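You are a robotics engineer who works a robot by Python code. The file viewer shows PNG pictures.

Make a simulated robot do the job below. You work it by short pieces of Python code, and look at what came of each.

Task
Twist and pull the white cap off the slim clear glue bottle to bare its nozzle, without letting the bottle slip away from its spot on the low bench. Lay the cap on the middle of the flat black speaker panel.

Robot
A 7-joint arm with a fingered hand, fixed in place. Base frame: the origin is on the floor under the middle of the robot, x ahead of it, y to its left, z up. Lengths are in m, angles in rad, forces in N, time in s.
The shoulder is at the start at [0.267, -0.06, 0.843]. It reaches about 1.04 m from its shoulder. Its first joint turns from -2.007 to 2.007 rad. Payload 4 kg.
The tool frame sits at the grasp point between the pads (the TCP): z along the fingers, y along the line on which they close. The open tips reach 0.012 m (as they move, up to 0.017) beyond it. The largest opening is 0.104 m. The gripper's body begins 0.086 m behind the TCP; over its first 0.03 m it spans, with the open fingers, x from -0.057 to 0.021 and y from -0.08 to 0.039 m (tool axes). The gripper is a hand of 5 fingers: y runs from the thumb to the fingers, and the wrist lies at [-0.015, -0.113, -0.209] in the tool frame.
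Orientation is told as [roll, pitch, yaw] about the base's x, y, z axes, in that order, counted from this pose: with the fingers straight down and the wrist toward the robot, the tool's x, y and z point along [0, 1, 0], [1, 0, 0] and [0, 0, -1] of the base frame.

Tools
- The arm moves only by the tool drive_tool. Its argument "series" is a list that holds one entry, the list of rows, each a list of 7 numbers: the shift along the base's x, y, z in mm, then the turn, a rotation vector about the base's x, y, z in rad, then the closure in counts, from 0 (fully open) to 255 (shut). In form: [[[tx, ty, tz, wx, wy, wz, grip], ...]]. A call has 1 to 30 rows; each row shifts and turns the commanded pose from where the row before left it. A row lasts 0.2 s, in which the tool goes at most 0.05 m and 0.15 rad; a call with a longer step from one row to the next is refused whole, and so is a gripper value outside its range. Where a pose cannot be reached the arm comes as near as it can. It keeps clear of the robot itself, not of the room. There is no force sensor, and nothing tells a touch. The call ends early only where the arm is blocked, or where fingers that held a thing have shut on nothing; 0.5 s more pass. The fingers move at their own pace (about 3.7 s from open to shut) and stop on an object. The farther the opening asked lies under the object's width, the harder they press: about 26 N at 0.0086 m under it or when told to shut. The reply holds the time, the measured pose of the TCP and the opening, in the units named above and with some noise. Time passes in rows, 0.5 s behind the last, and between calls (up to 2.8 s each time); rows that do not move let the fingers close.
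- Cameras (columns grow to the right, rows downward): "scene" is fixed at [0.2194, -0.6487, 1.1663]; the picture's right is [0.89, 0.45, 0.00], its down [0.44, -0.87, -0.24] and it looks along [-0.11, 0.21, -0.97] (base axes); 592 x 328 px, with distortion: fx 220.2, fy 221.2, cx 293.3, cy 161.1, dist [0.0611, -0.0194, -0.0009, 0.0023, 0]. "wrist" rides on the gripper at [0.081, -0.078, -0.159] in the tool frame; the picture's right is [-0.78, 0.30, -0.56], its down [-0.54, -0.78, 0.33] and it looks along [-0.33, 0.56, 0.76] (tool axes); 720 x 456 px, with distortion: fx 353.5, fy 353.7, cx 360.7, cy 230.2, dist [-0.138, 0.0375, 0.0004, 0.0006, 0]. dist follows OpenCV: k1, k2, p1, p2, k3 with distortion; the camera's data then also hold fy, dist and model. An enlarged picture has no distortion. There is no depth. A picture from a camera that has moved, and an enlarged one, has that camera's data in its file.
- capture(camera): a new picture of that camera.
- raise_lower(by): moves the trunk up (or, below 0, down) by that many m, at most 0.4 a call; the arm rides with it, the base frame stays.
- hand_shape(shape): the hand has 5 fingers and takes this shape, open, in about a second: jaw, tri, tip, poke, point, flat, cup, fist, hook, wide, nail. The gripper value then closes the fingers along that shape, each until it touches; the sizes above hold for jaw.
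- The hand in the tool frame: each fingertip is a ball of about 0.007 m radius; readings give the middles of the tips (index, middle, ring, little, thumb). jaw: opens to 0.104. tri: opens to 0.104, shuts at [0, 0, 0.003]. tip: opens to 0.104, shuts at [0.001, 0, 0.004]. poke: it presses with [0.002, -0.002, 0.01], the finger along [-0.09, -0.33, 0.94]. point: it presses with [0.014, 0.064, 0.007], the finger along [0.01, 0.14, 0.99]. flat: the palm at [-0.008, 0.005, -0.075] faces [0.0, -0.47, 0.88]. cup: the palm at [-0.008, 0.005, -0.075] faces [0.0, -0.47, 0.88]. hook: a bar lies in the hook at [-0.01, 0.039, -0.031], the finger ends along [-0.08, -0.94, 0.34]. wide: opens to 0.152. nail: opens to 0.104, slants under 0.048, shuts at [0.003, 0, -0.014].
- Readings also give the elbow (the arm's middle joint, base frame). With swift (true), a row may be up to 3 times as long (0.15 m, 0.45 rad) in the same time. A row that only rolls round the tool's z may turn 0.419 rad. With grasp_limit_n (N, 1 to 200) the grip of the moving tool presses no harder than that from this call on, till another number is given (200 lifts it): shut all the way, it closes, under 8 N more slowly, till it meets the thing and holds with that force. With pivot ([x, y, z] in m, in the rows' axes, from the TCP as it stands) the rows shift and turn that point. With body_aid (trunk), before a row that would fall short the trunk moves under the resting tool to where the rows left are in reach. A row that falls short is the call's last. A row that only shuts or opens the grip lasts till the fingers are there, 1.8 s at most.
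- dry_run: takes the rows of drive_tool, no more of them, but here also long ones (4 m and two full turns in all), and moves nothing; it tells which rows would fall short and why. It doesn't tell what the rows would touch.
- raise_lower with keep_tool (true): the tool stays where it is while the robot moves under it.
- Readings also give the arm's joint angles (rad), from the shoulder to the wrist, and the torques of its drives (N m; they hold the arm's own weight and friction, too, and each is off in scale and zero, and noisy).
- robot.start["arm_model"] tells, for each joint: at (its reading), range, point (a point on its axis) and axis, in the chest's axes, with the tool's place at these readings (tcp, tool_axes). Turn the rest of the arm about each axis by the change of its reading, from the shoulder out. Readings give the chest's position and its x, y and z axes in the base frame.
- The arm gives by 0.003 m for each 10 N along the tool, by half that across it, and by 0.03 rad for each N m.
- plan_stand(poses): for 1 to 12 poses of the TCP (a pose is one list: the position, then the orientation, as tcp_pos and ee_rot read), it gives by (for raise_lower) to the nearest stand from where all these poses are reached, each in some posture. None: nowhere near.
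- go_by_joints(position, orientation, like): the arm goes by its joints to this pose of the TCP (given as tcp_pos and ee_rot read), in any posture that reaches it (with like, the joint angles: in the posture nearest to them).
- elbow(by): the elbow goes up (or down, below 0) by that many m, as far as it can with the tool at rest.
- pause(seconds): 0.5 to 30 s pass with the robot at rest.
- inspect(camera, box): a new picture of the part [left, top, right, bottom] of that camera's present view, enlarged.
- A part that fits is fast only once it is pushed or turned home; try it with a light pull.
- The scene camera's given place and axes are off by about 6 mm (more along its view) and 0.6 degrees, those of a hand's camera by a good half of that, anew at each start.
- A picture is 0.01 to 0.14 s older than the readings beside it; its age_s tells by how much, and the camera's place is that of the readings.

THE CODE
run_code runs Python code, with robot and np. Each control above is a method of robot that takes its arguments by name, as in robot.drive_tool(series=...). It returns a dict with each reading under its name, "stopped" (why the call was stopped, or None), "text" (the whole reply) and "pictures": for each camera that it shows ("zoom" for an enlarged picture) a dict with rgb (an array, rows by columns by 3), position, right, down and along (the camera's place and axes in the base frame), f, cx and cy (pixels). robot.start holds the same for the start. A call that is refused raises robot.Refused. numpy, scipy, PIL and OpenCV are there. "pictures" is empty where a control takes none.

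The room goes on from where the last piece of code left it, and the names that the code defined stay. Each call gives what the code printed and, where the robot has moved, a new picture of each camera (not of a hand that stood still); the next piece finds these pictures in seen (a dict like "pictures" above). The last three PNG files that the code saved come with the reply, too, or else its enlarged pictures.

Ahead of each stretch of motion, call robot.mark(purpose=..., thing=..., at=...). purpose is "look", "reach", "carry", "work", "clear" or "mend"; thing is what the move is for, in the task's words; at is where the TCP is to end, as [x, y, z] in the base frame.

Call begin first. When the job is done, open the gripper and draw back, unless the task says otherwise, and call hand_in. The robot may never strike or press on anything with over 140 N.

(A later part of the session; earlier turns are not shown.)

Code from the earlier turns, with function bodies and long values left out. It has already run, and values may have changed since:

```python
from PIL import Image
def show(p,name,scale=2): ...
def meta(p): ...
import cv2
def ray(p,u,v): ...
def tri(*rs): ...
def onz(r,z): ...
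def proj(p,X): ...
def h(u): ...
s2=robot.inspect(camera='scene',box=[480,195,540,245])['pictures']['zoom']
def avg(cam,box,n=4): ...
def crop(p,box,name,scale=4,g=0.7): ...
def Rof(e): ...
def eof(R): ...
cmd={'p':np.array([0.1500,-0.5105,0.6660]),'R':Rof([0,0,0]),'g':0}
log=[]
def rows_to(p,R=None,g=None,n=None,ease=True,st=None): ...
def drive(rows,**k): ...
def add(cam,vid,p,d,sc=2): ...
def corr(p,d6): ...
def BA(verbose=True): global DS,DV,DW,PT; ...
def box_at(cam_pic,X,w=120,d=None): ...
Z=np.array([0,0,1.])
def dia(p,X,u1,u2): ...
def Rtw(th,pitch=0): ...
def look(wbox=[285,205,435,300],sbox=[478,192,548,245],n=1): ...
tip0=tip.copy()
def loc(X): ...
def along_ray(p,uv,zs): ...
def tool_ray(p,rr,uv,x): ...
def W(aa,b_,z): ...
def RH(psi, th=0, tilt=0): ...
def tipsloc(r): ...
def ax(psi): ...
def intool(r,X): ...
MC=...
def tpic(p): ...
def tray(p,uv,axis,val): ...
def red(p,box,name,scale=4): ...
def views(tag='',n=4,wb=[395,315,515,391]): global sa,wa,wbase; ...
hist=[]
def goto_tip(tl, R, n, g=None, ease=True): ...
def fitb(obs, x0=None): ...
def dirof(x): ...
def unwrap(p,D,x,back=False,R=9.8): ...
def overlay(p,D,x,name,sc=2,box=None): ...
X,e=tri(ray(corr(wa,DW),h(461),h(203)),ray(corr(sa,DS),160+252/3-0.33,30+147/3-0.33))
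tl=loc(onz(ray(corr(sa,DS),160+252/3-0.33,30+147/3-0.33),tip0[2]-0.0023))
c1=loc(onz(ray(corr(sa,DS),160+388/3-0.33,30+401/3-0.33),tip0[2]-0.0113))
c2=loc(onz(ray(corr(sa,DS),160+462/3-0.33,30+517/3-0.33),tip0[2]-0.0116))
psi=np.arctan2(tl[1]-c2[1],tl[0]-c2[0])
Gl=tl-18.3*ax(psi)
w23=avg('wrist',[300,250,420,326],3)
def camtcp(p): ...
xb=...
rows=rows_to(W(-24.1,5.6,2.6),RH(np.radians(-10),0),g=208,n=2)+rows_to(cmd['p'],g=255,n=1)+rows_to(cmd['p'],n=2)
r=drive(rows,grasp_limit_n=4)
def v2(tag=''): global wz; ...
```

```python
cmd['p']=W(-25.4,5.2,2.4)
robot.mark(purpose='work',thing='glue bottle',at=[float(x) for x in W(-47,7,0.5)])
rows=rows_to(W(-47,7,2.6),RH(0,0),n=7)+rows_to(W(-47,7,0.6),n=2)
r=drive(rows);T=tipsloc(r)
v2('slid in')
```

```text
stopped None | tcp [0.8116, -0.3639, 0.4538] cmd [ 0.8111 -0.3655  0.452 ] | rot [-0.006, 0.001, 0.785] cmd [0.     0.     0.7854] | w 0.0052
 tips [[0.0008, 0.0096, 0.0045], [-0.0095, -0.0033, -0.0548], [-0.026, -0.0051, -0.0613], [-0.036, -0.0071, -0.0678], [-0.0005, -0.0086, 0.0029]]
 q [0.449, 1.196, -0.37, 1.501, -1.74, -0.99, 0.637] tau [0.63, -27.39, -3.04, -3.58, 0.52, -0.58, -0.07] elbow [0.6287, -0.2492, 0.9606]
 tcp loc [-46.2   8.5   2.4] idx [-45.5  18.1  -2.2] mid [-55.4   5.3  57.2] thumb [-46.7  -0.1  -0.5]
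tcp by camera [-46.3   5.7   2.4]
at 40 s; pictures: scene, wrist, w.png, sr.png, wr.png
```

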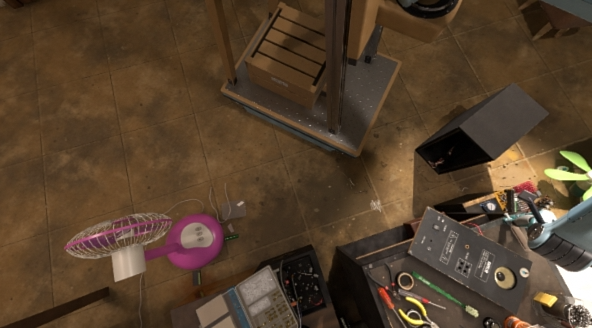

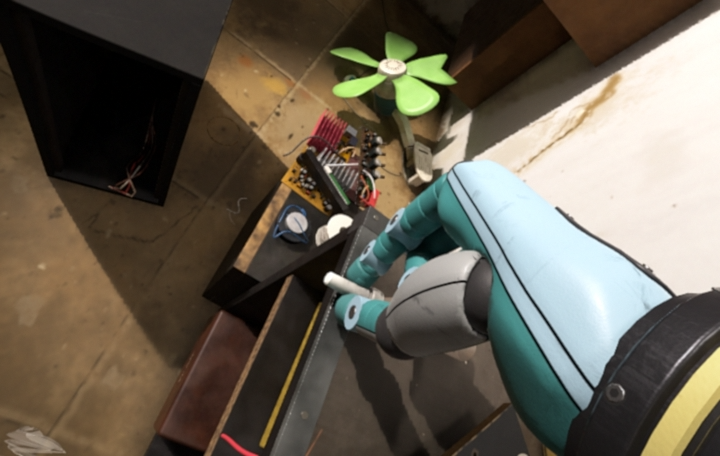

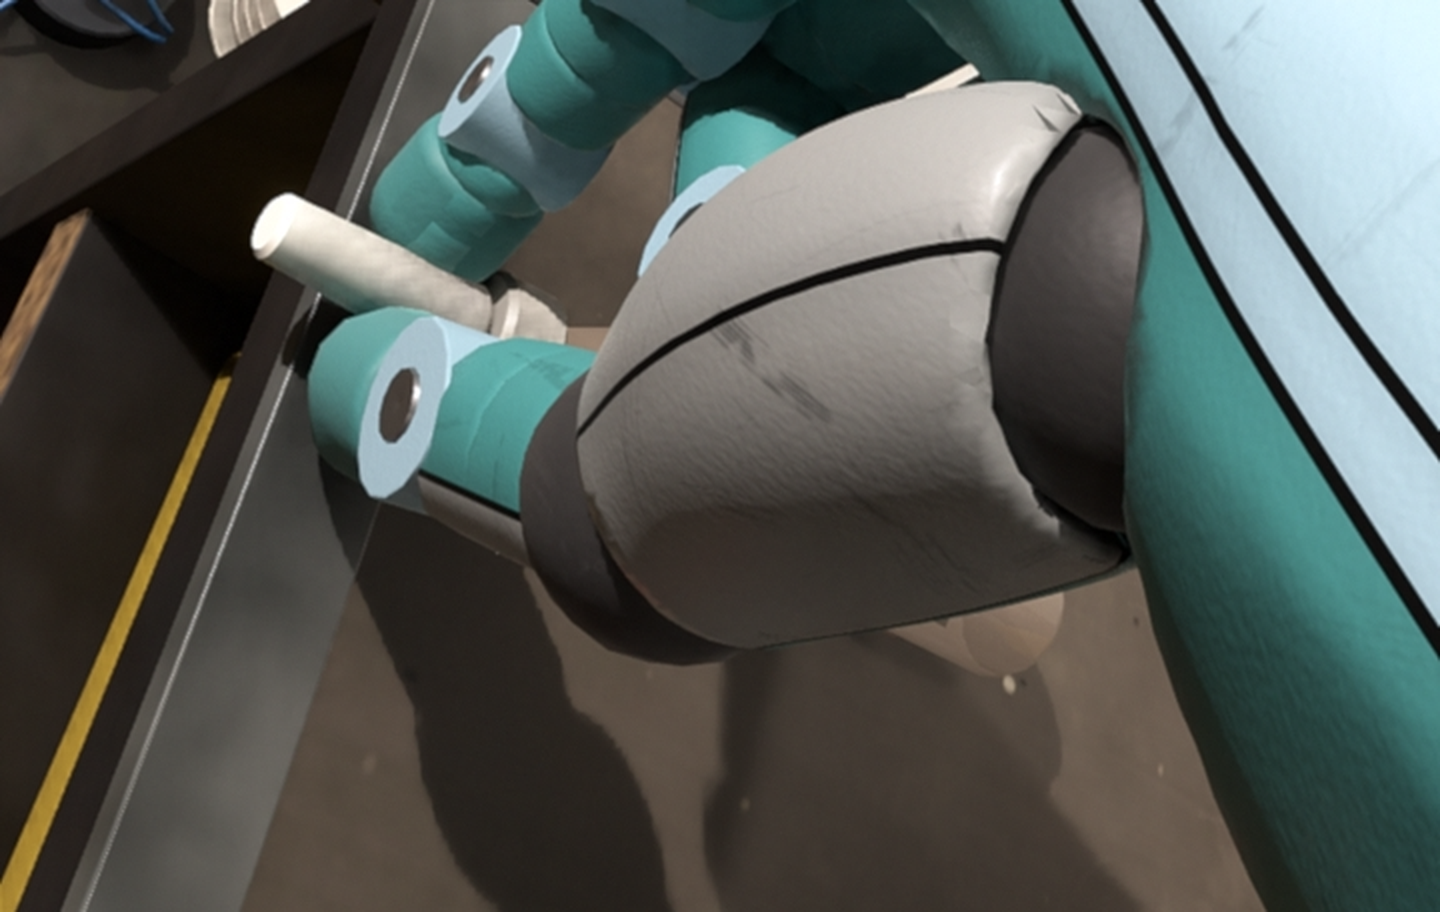

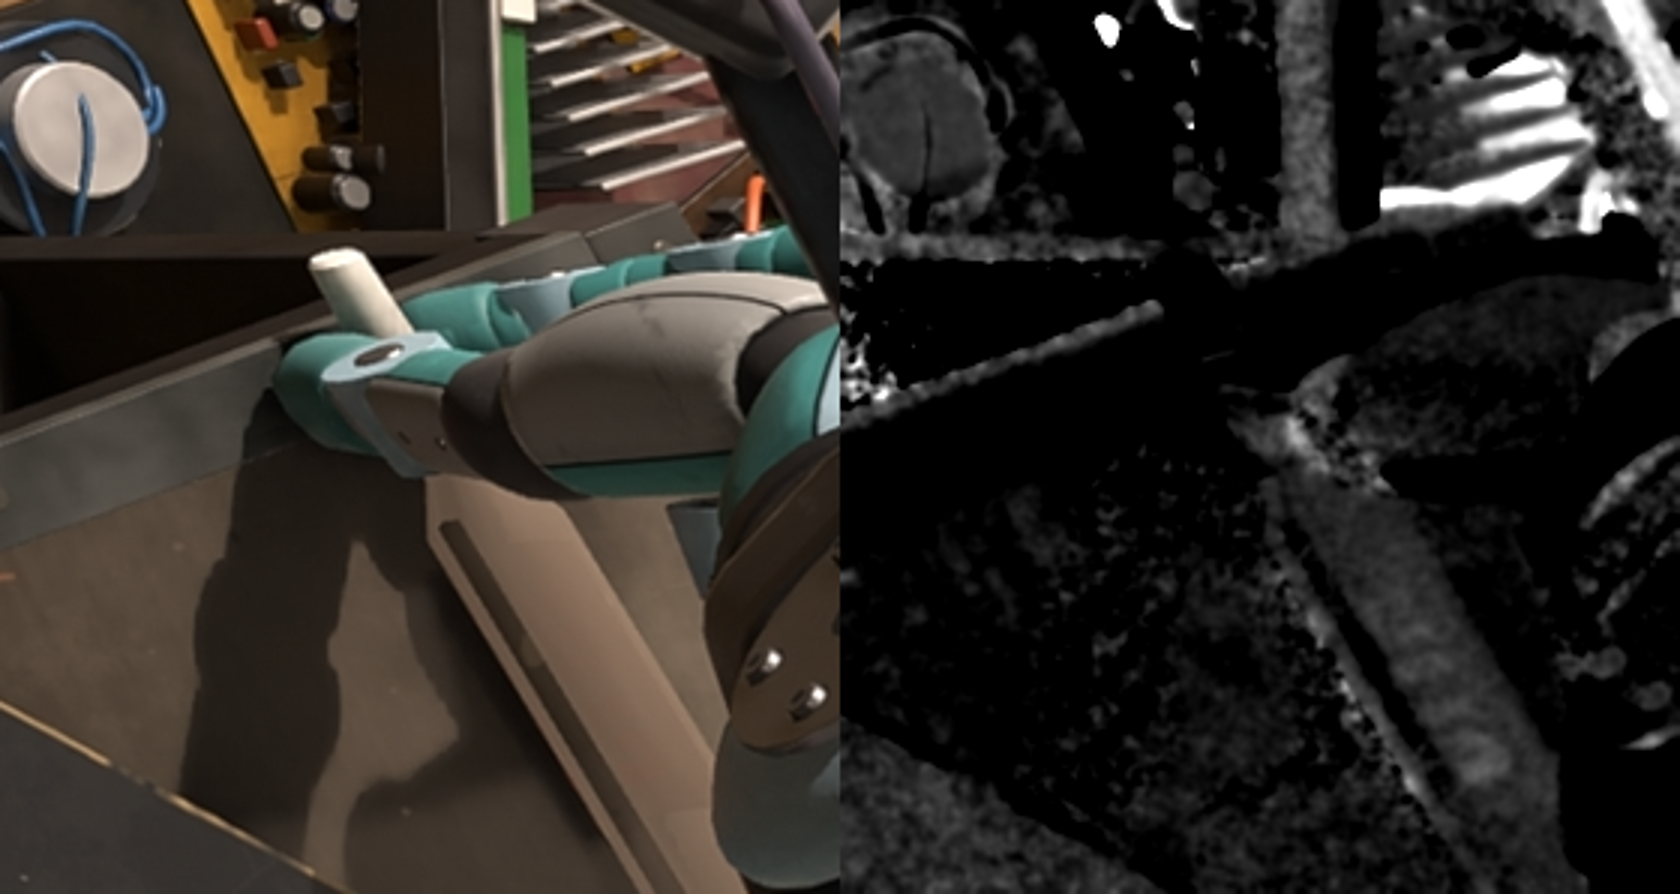

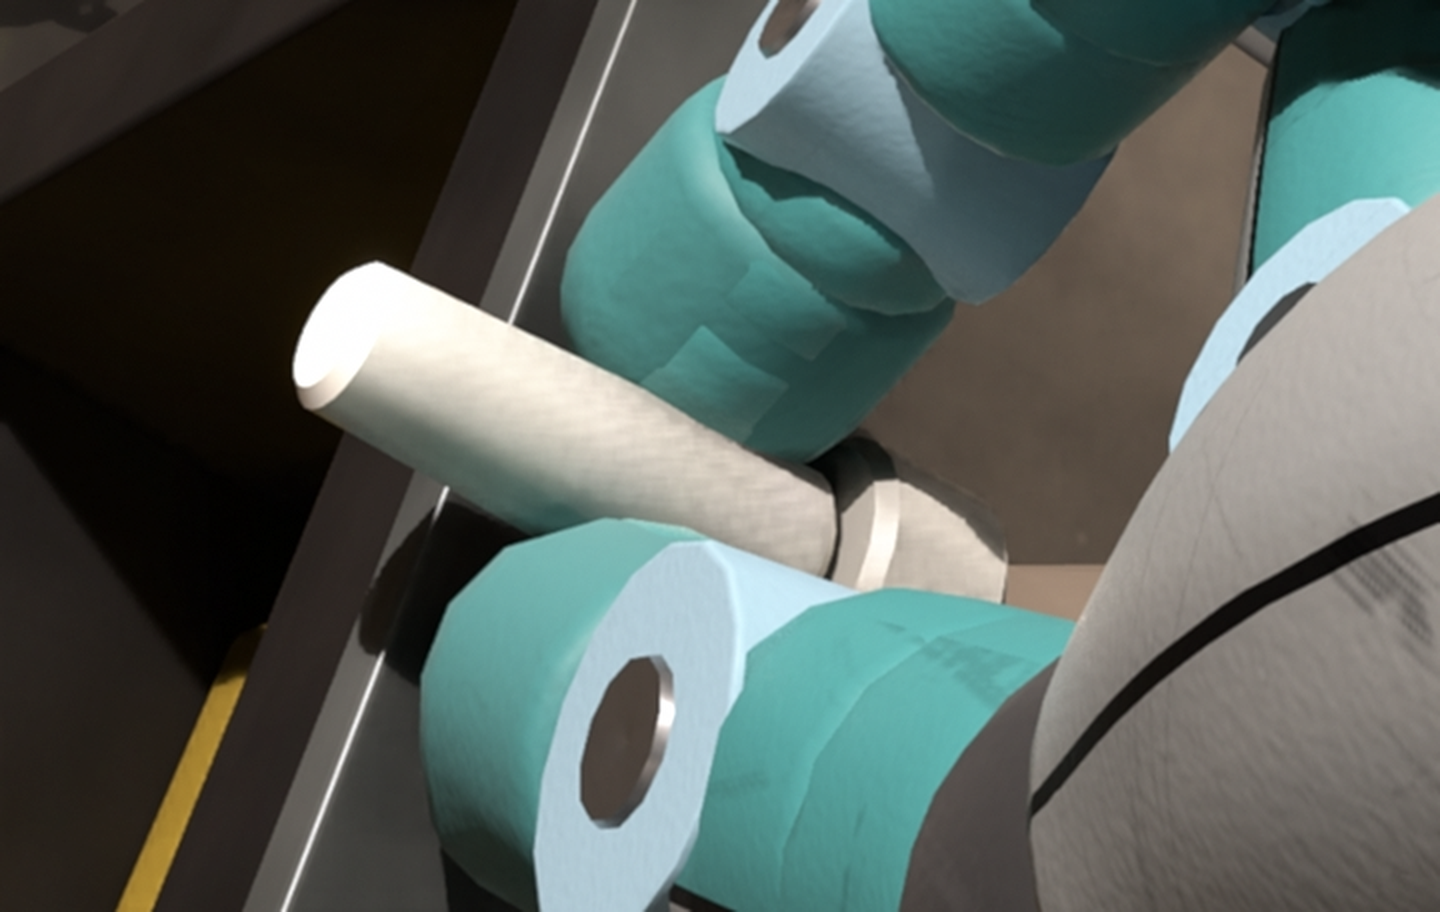

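```python
xb=fitb([(wz,DW,0,h(336),h(328)),(wa,DW,112,h(1012),h(612)),(sa,DS,0,160+334/3-.33,30+259/3-.33)]+[(sa,DS,47,160+497/3,30+518/3)])
overlay(wz,DW,xb,'w2.png');overlay(sa,DS,xb,'s.png',3,[160,30,440,328])
for y in (-1,0,1,2): print(tray(wz,(680,512),1,y))
print('thumb IP disc',loc(tri(ray(corr(wz,DW),h(622),h(742)),ray(corr(sa,DS),160+378/3-.33,30+355/3-.33))[0]), tray(wz,(622,742),0,9.5))
print('thumb IP disc open',loc(tri(ray(corr(hist[-3][1],DW),h(357),h(531)),ray(corr(hist[-3][3],DS),160+280/3-.33,30+297/3-.33))[0]))
im=np.array(Image.open('w2.png'))
for t,rad in ((r['fingertips'][0],.007),(r['fingertips'][4],.007)):
    q=tpic(wz);u=proj(q,np.array(t))[0]*2;rr=rad/((np.array(t)-q['position'])@q['along'])*q['f']*2
    cv2.circle(im,tuple(int(k) for k in u),int(rr),(255,255,0),1);cv2.circle(im,tuple(int(k) for k in u),4,(255,255,0),-1)
Image.fromarray(im).save('w2.png')
im=np.array(Image.open('s.png'))
Rm=Rof(r['ee_rot'])
for t in (r['fingertips'][0],r['fingertips'][4]):
    c=W(-46.3,6.8,2.4)+Rm@t;q=corr(sa,DS);d=c-q['position'];d/=np.linalg.norm(d);e1=np.cross(d,Z);e1/=np.linalg.norm(e1);e2=np.cross(d,e1);ph=np.linspace(0,6.3,40)
    u=(proj(q,c+0.007*(np.outer(np.cos(ph),e1)+np.outer(np.sin(ph),e2)))-[160,30])*3+1
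    cv2.polylines(im,[u.astype(np.int32)],False,(255,255,0),1)
Image.fromarray(im).save('s.png')
```

```text
tip [-25.7   3.1   1.3] psi -4.6 tilt -1.5 res [-1.2  0.  -0.6 -0.1  2.5 -0.4  2.   4.3]
[ 0.2 -1.   3. ]
[-0.8  0.   5. ]
[-1.8  1.   7. ]
[-2.8  2.   9. ]
thumb IP disc [-36.0772 -14.7893  19.7145] [  9.5 -20.9 -17.2]
thumb IP disc open [-21.8991 -27.7632  22.3673]
at 40 s; pictures: w2.png, s.png
```

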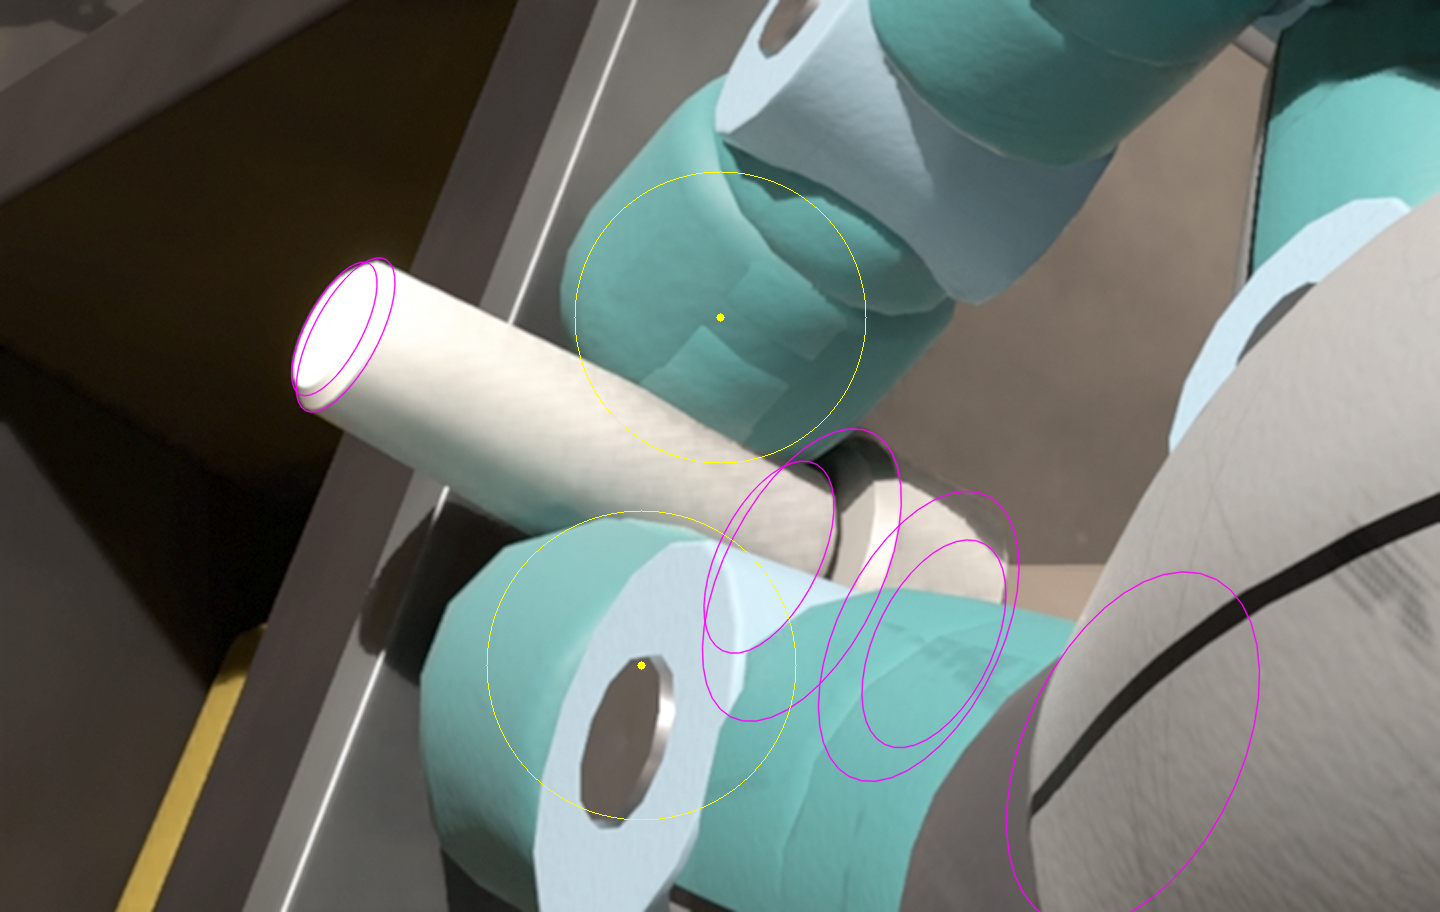

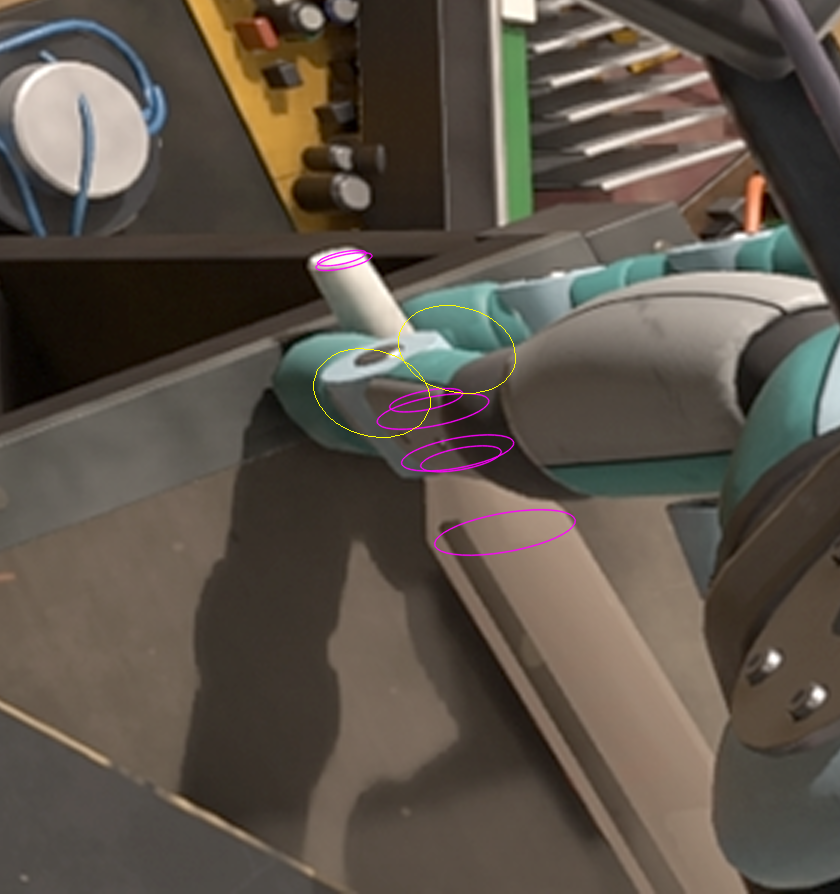

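```python
robot.mark(purpose='work',thing='white cap',at=[float(x) for x in W(-47.5,7,2.5)])
rows=rows_to(cmd['p'],g=215,n=1)+rows_to(W(-44.6,7,6.2),RH(-0.04,0),n=2)+rows_to(cmd['p'],n=1)+rows_to(cmd['p'],g=255,n=1)+rows_to(cmd['p'],n=1)+rows_to(W(-47.5,7,2.3),n=4)
r=drive(rows,grasp_limit_n=4);T=tipsloc(r)
def views(tag='',n=4):
    global wa,sa,wz
    robot.capture(camera='scene');robot.capture(camera='scene')
    sa=avg('scene',[490,200,545,254],n);red(sa,[150,0,430,328],'sr.png',3)
    wa=avg('wrist',[300,235,520,400],1);show(wa,'w.png')
    wz=avg('wrist',[300,250,420,326],2);show(wz,'wr.png');print('tcp by camera',loc(camtcp(wz)).round(1))
    hist.append((tag,wa,wz,sa,log[-1]))
views('pressed')
```

```text
stopped None | tcp [0.8112, -0.3641, 0.4534] cmd [ 0.8114 -0.3659  0.4537] | rot [-0.001, 0.002, 0.827] cmd [0.     0.     0.8254] | w 0.0001
 tips [[0.0003, 0.0081, 0.004], [-0.0084, -0.0033, -0.0547], [-0.026, -0.0051, -0.0613], [-0.0368, -0.0074, -0.068], [0.0, -0.0075, 0.0028]]
 q [0.449, 1.206, -0.377, 1.475, -1.773, -1.014, 0.637] tau [0.8, -27.3, -3.17, -3.36, 0.54, -0.48, -0.08] elbow [0.629, -0.2506, 0.959]
 tcp loc [-46.1   8.1   2. ] idx [-45.5  16.2  -2.1] mid [-54.6   5.3  56.7] thumb [-46.4   0.6  -0.8]
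tcp by camera [-46.8   6.6   3. ]
at 44 s; pictures: scene, wrist, sr.png, w.png, wr.png
```

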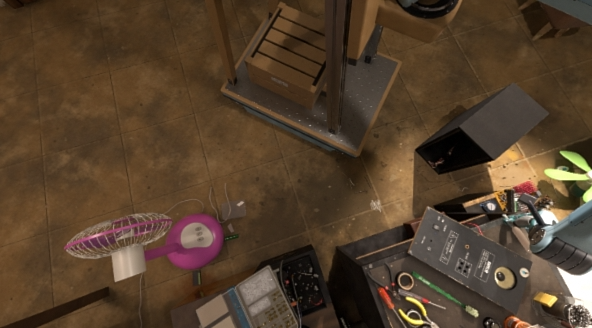

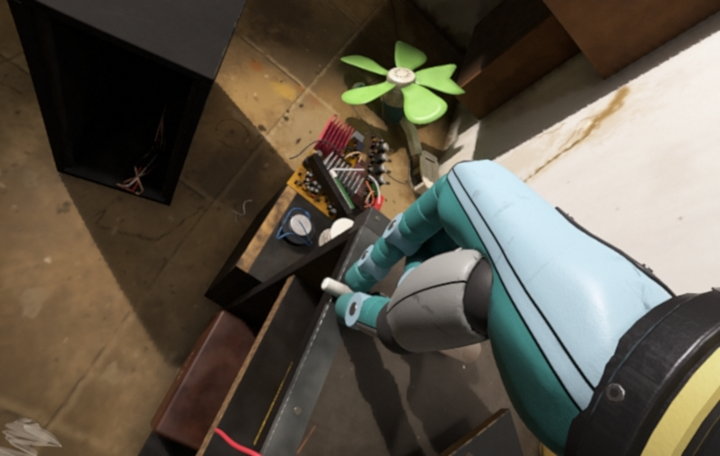

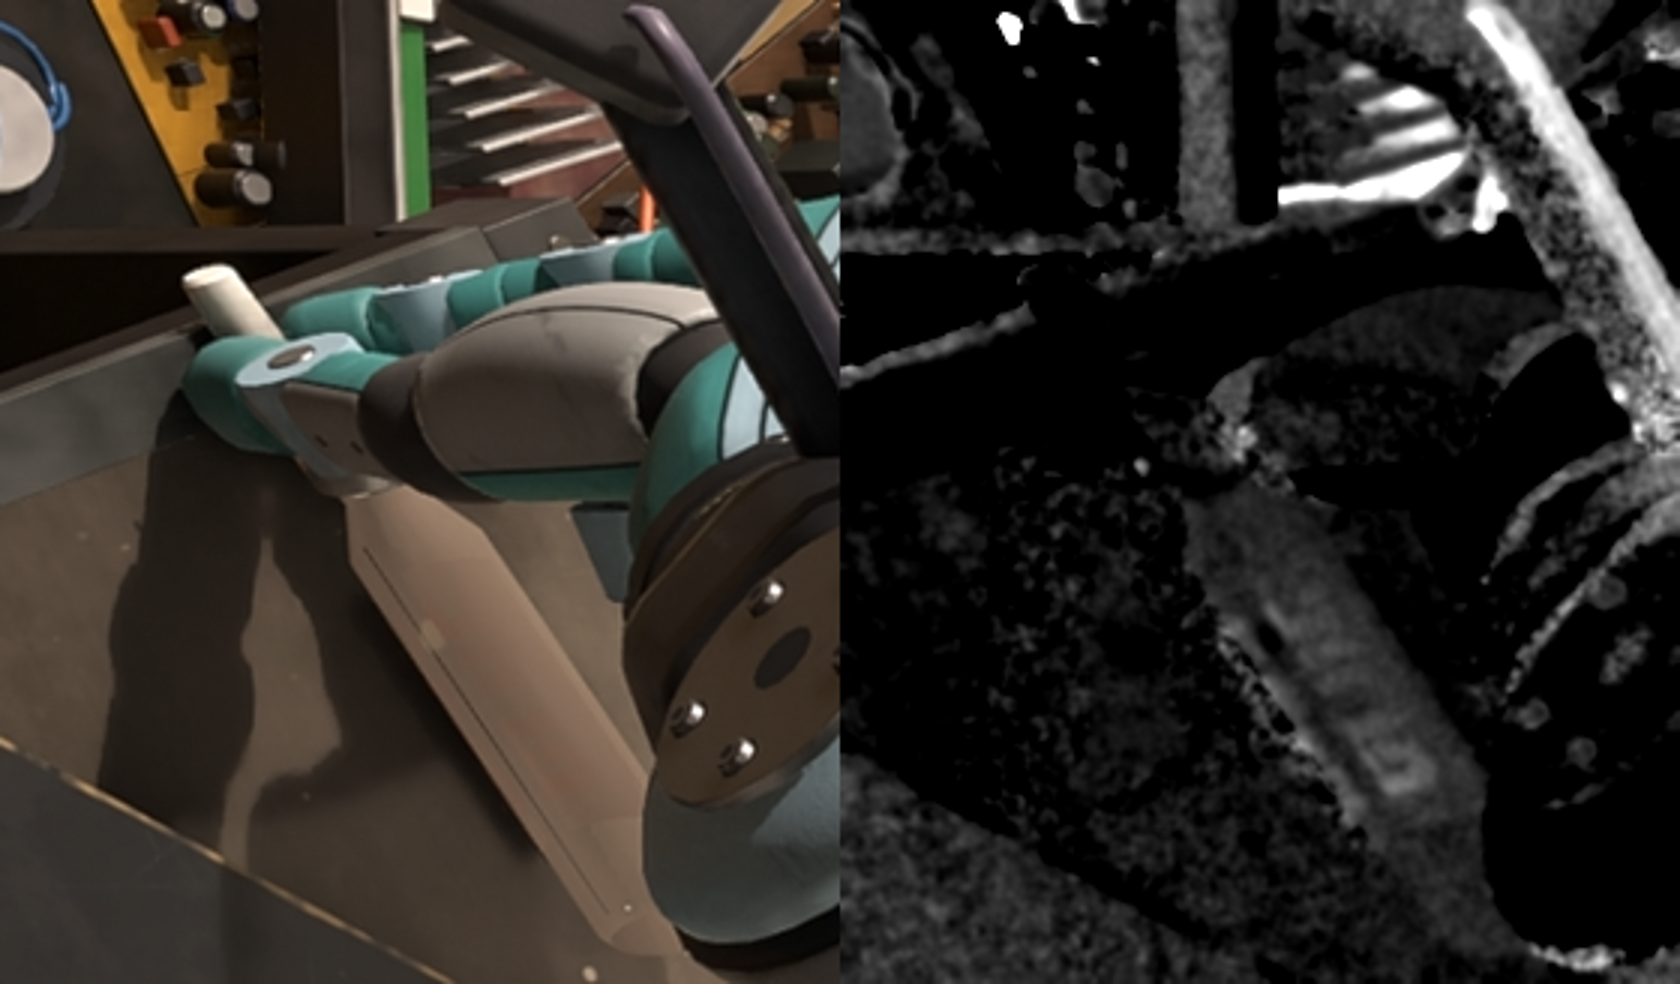

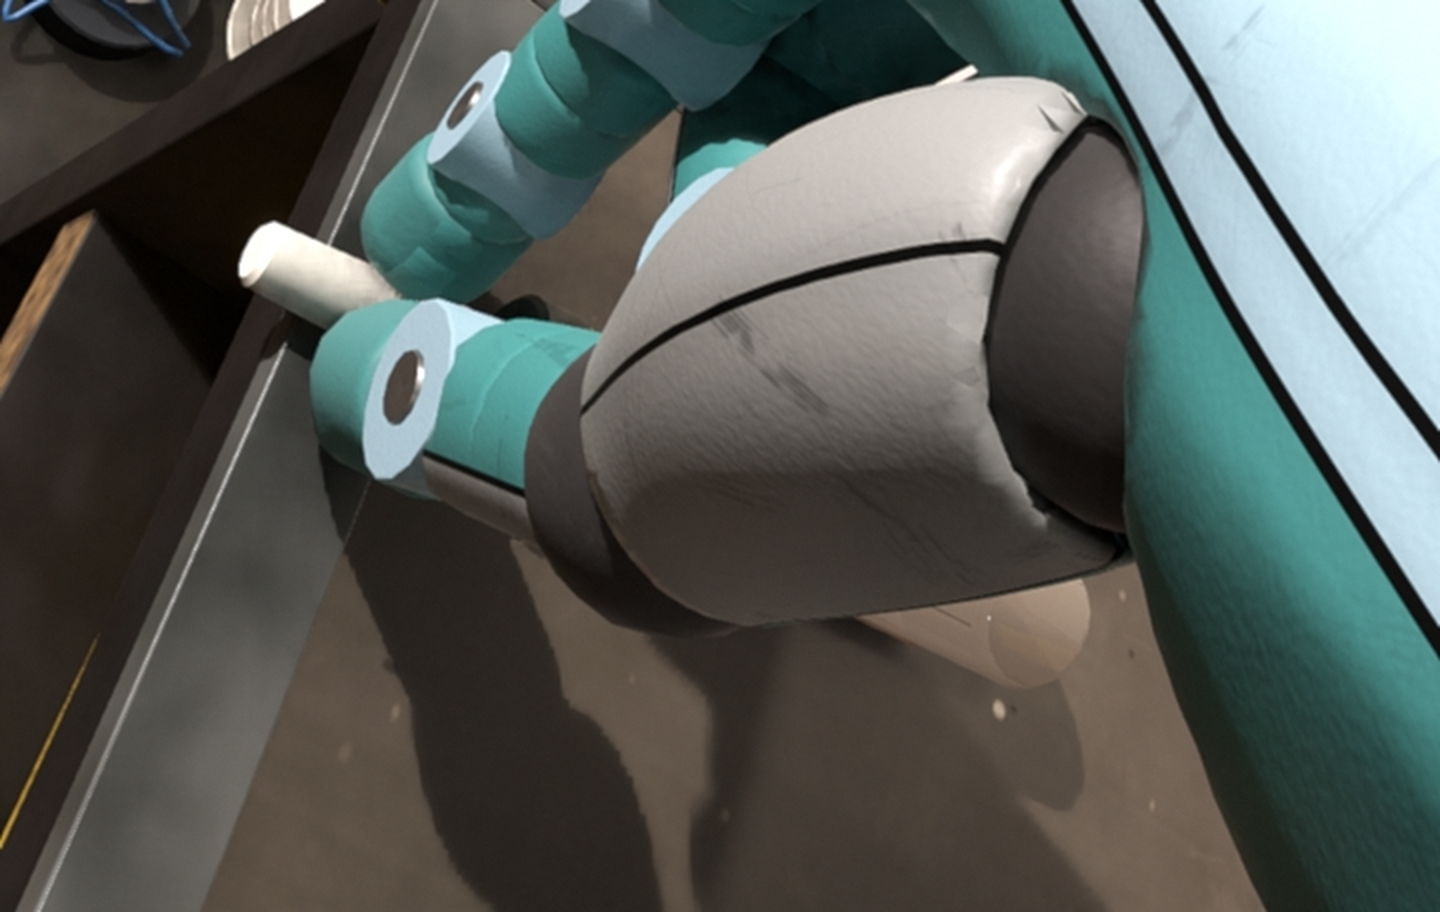

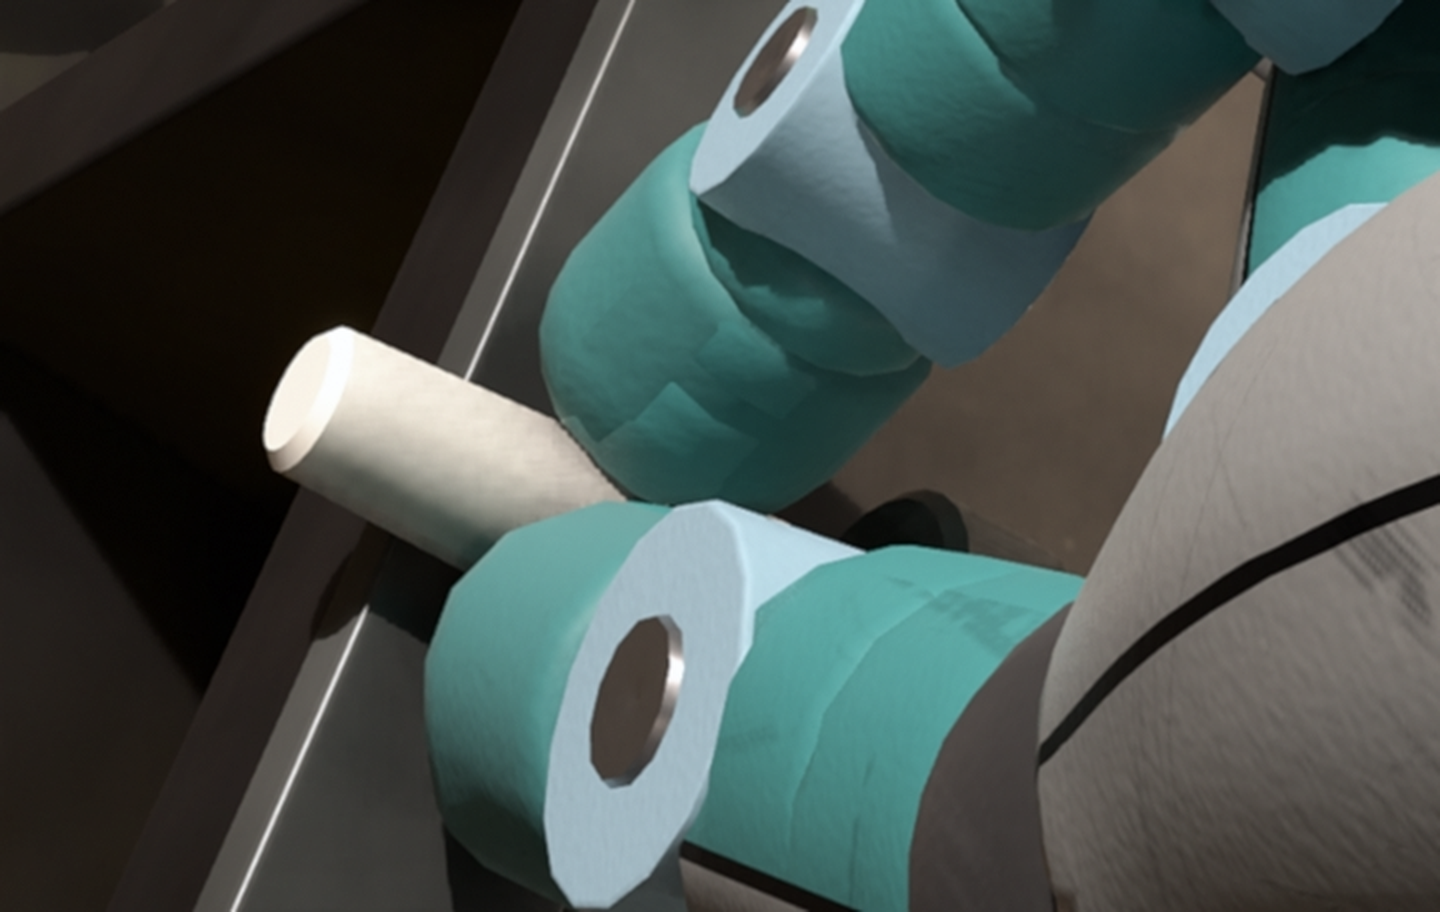

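```python
zb=tip0[2]-0.0125
sp=hist[-2][3]
print('before: line start',loc(onz(ray(corr(sp,DS),160+447/3-.33,30+522/3-.33),zb)),loc(onz(ray(corr(sp,DS),160+672/3-.33,30+890/3-.33),zb)))
print('now: line',loc(onz(ray(corr(sa,DS),150+366/3-.33,548/3-.33),zb)),loc(onz(ray(corr(sa,DS),150+608/3-.33,913/3-.33),zb)))
X,e=tri(ray(corr(wz,DW),h(300),h(393)),ray(corr(sa,DS),150+208/3-.33,274/3-.33));print('tip',loc(X),e)
X,e=tri(ray(corr(hist[-2][1],DW),h(273),h(227)),ray(corr(sp,DS),160+334/3-.33,30+259/3-.33));print('tip before',loc(X),e)
for z in (-3.3,-6,-8,-10): print(loc(onz(ray(corr(sa,DS),150+208/3-.33,274/3-.33),tip0[2]+z/1000)),loc(onz(ray(corr(sp,DS),160+334/3-.33,30+259/3-.33),tip0[2]+z/1000)),loc(onz(ray(corr(wz,DW),h(300),h(393)),tip0[2]+z/1000)))
w24=avg('wrist',[310,262,430,338],8);crop(w24,[0,0,600,380],'w.png',3,0.5)
s24=avg('scene',[490,200,545,254],8);crop(s24,[190,70,350,220],'s.png',7,0.6)
```

```text
before: line start [-72.533    9.5683 -12.5   ] [-134.3779   14.3007  -12.5   ]
now: line [-78.6174   9.5964 -12.5   ] [-141.7363   17.2999  -12.5   ]
tip [-30.2787   5.236   -9.7871] [0.00016967514233723913, 0.00016967514233705354]
tip before [-26.3973   3.4785  -0.2879] [0.00038077589263676455, 0.0003807758926366687]
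[-28.3357  -0.3588  -3.3   ] [-26.8476   5.7961  -3.3   ] [-28.0837   2.1425  -3.3   ]
[-29.0743   1.9283  -6.    ] [-27.5807   8.1063  -6.    ] [-29.0701   3.4606  -6.    ]
[-29.6214   3.6225  -8.    ] [-28.1237   9.8175  -8.    ] [-29.8009   4.437   -8.    ]
[-30.1686   5.3166 -10.    ] [-28.6667  11.5287 -10.    ] [-30.5316   5.4134 -10.    ]
at 44 s; pictures: w.png, s.png
```

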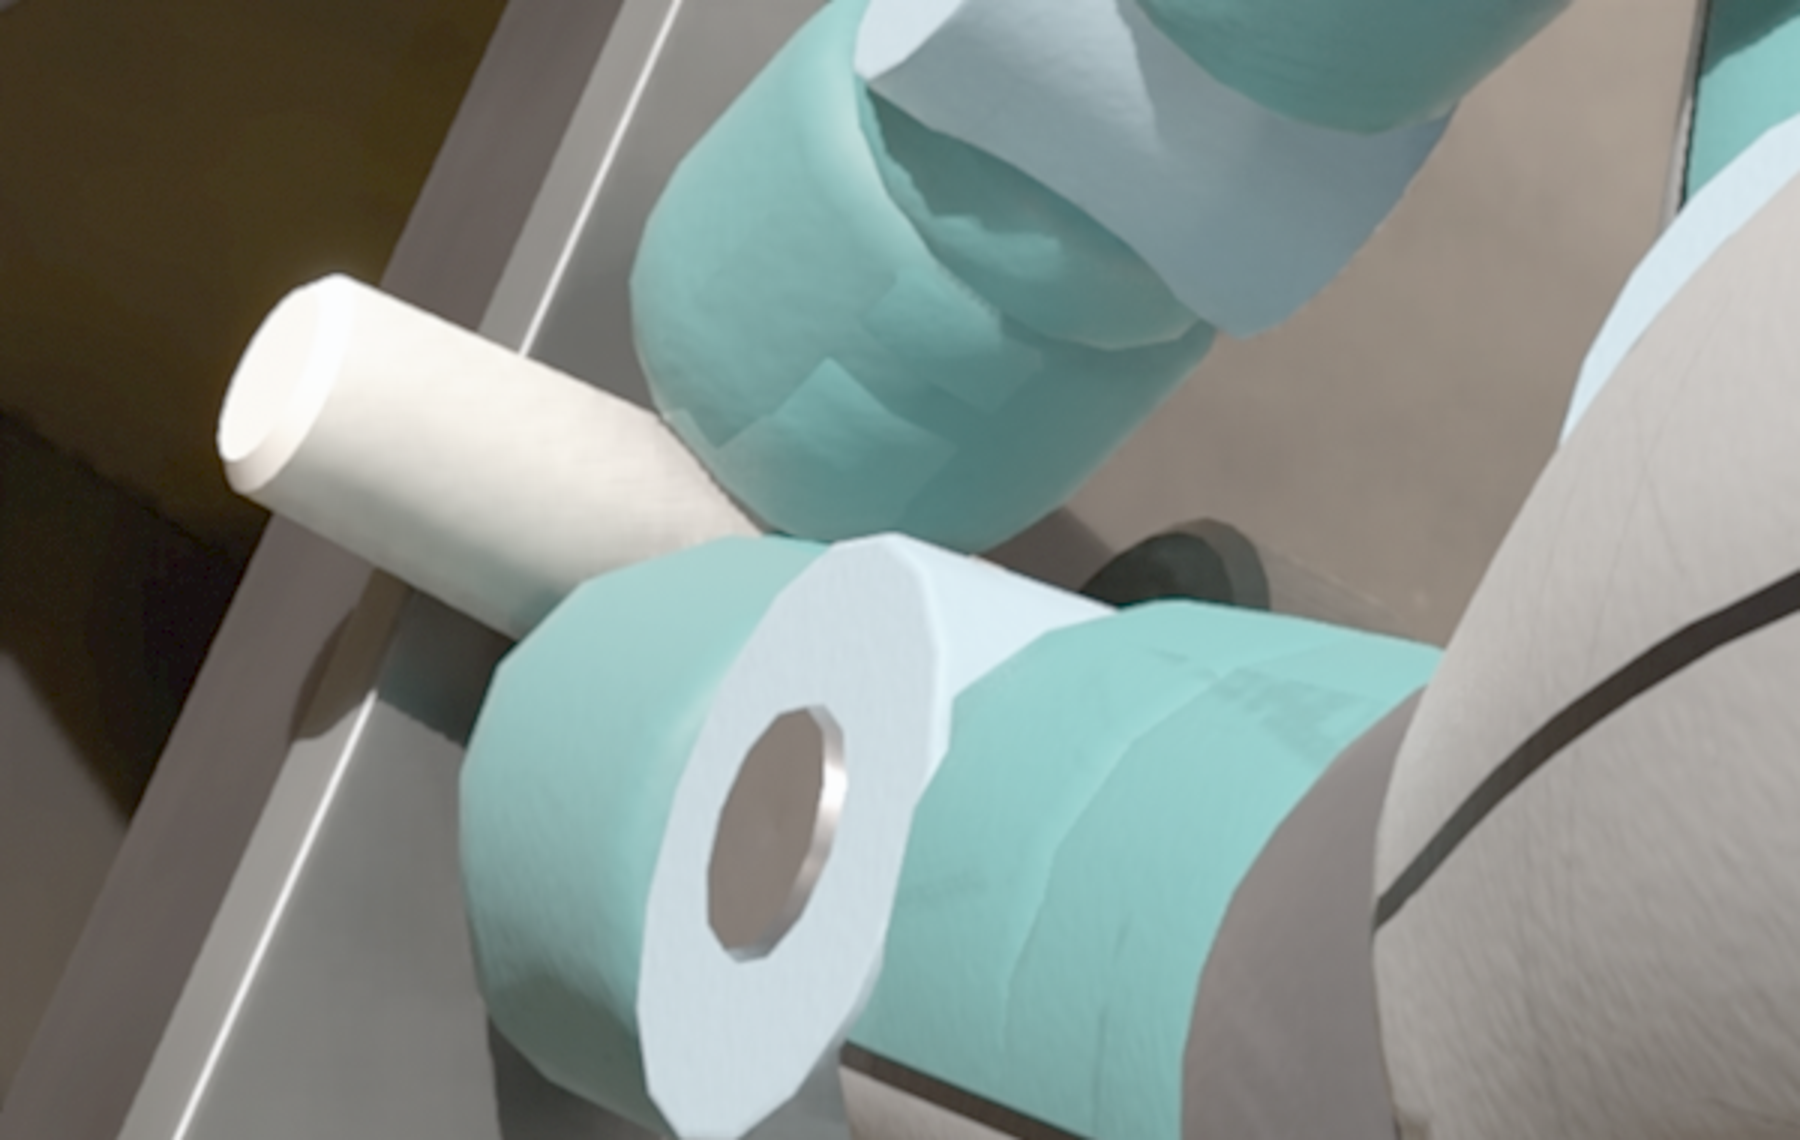

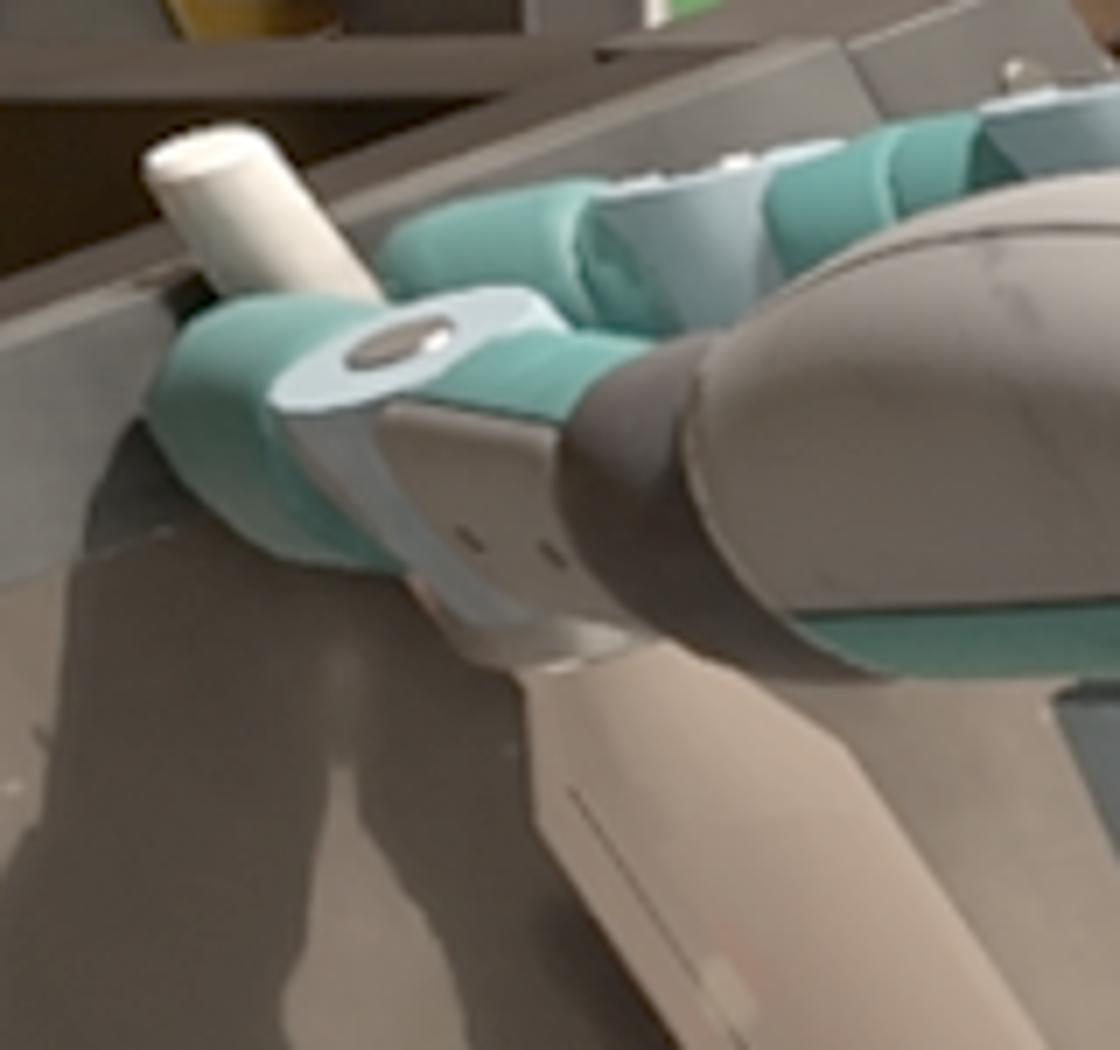

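```python
rows=rows_to(cmd['p'],g=200,n=1)+rows_to(W(-44.5,7,3),n=2)
r=drive(rows);T=tipsloc(r)
views('opened')
```

```text
stopped None | tcp [0.8089, -0.3613, 0.4534] cmd [ 0.8093 -0.3638  0.4544] | rot [-0.003, 0.002, 0.827] cmd [0.     0.     0.8254] | w 0.0256
 tips [[0.0004, 0.0193, 0.0043], [-0.0081, -0.0038, -0.0486], [-0.0254, -0.0068, -0.0552], [-0.0359, -0.0082, -0.061], [0.0002, -0.0194, 0.003]]
 q [0.459, 1.197, -0.356, 1.489, -1.784, -0.997, 0.63] tau [1.31, -27.92, -3.17, -3.6, 0.48, -0.52, -0.05] elbow [0.6258, -0.256, 0.9633]
 tcp loc [-42.5   8.5   2. ] idx [-41.3  27.7  -2.4] mid [-50.6   5.1  50.6] thumb [-43.1 -10.9  -1. ]
tcp by camera [-43.4   6.9   3.3]
at 46 s; pictures: scene, wrist, sr.png, w.png, wr.png
```

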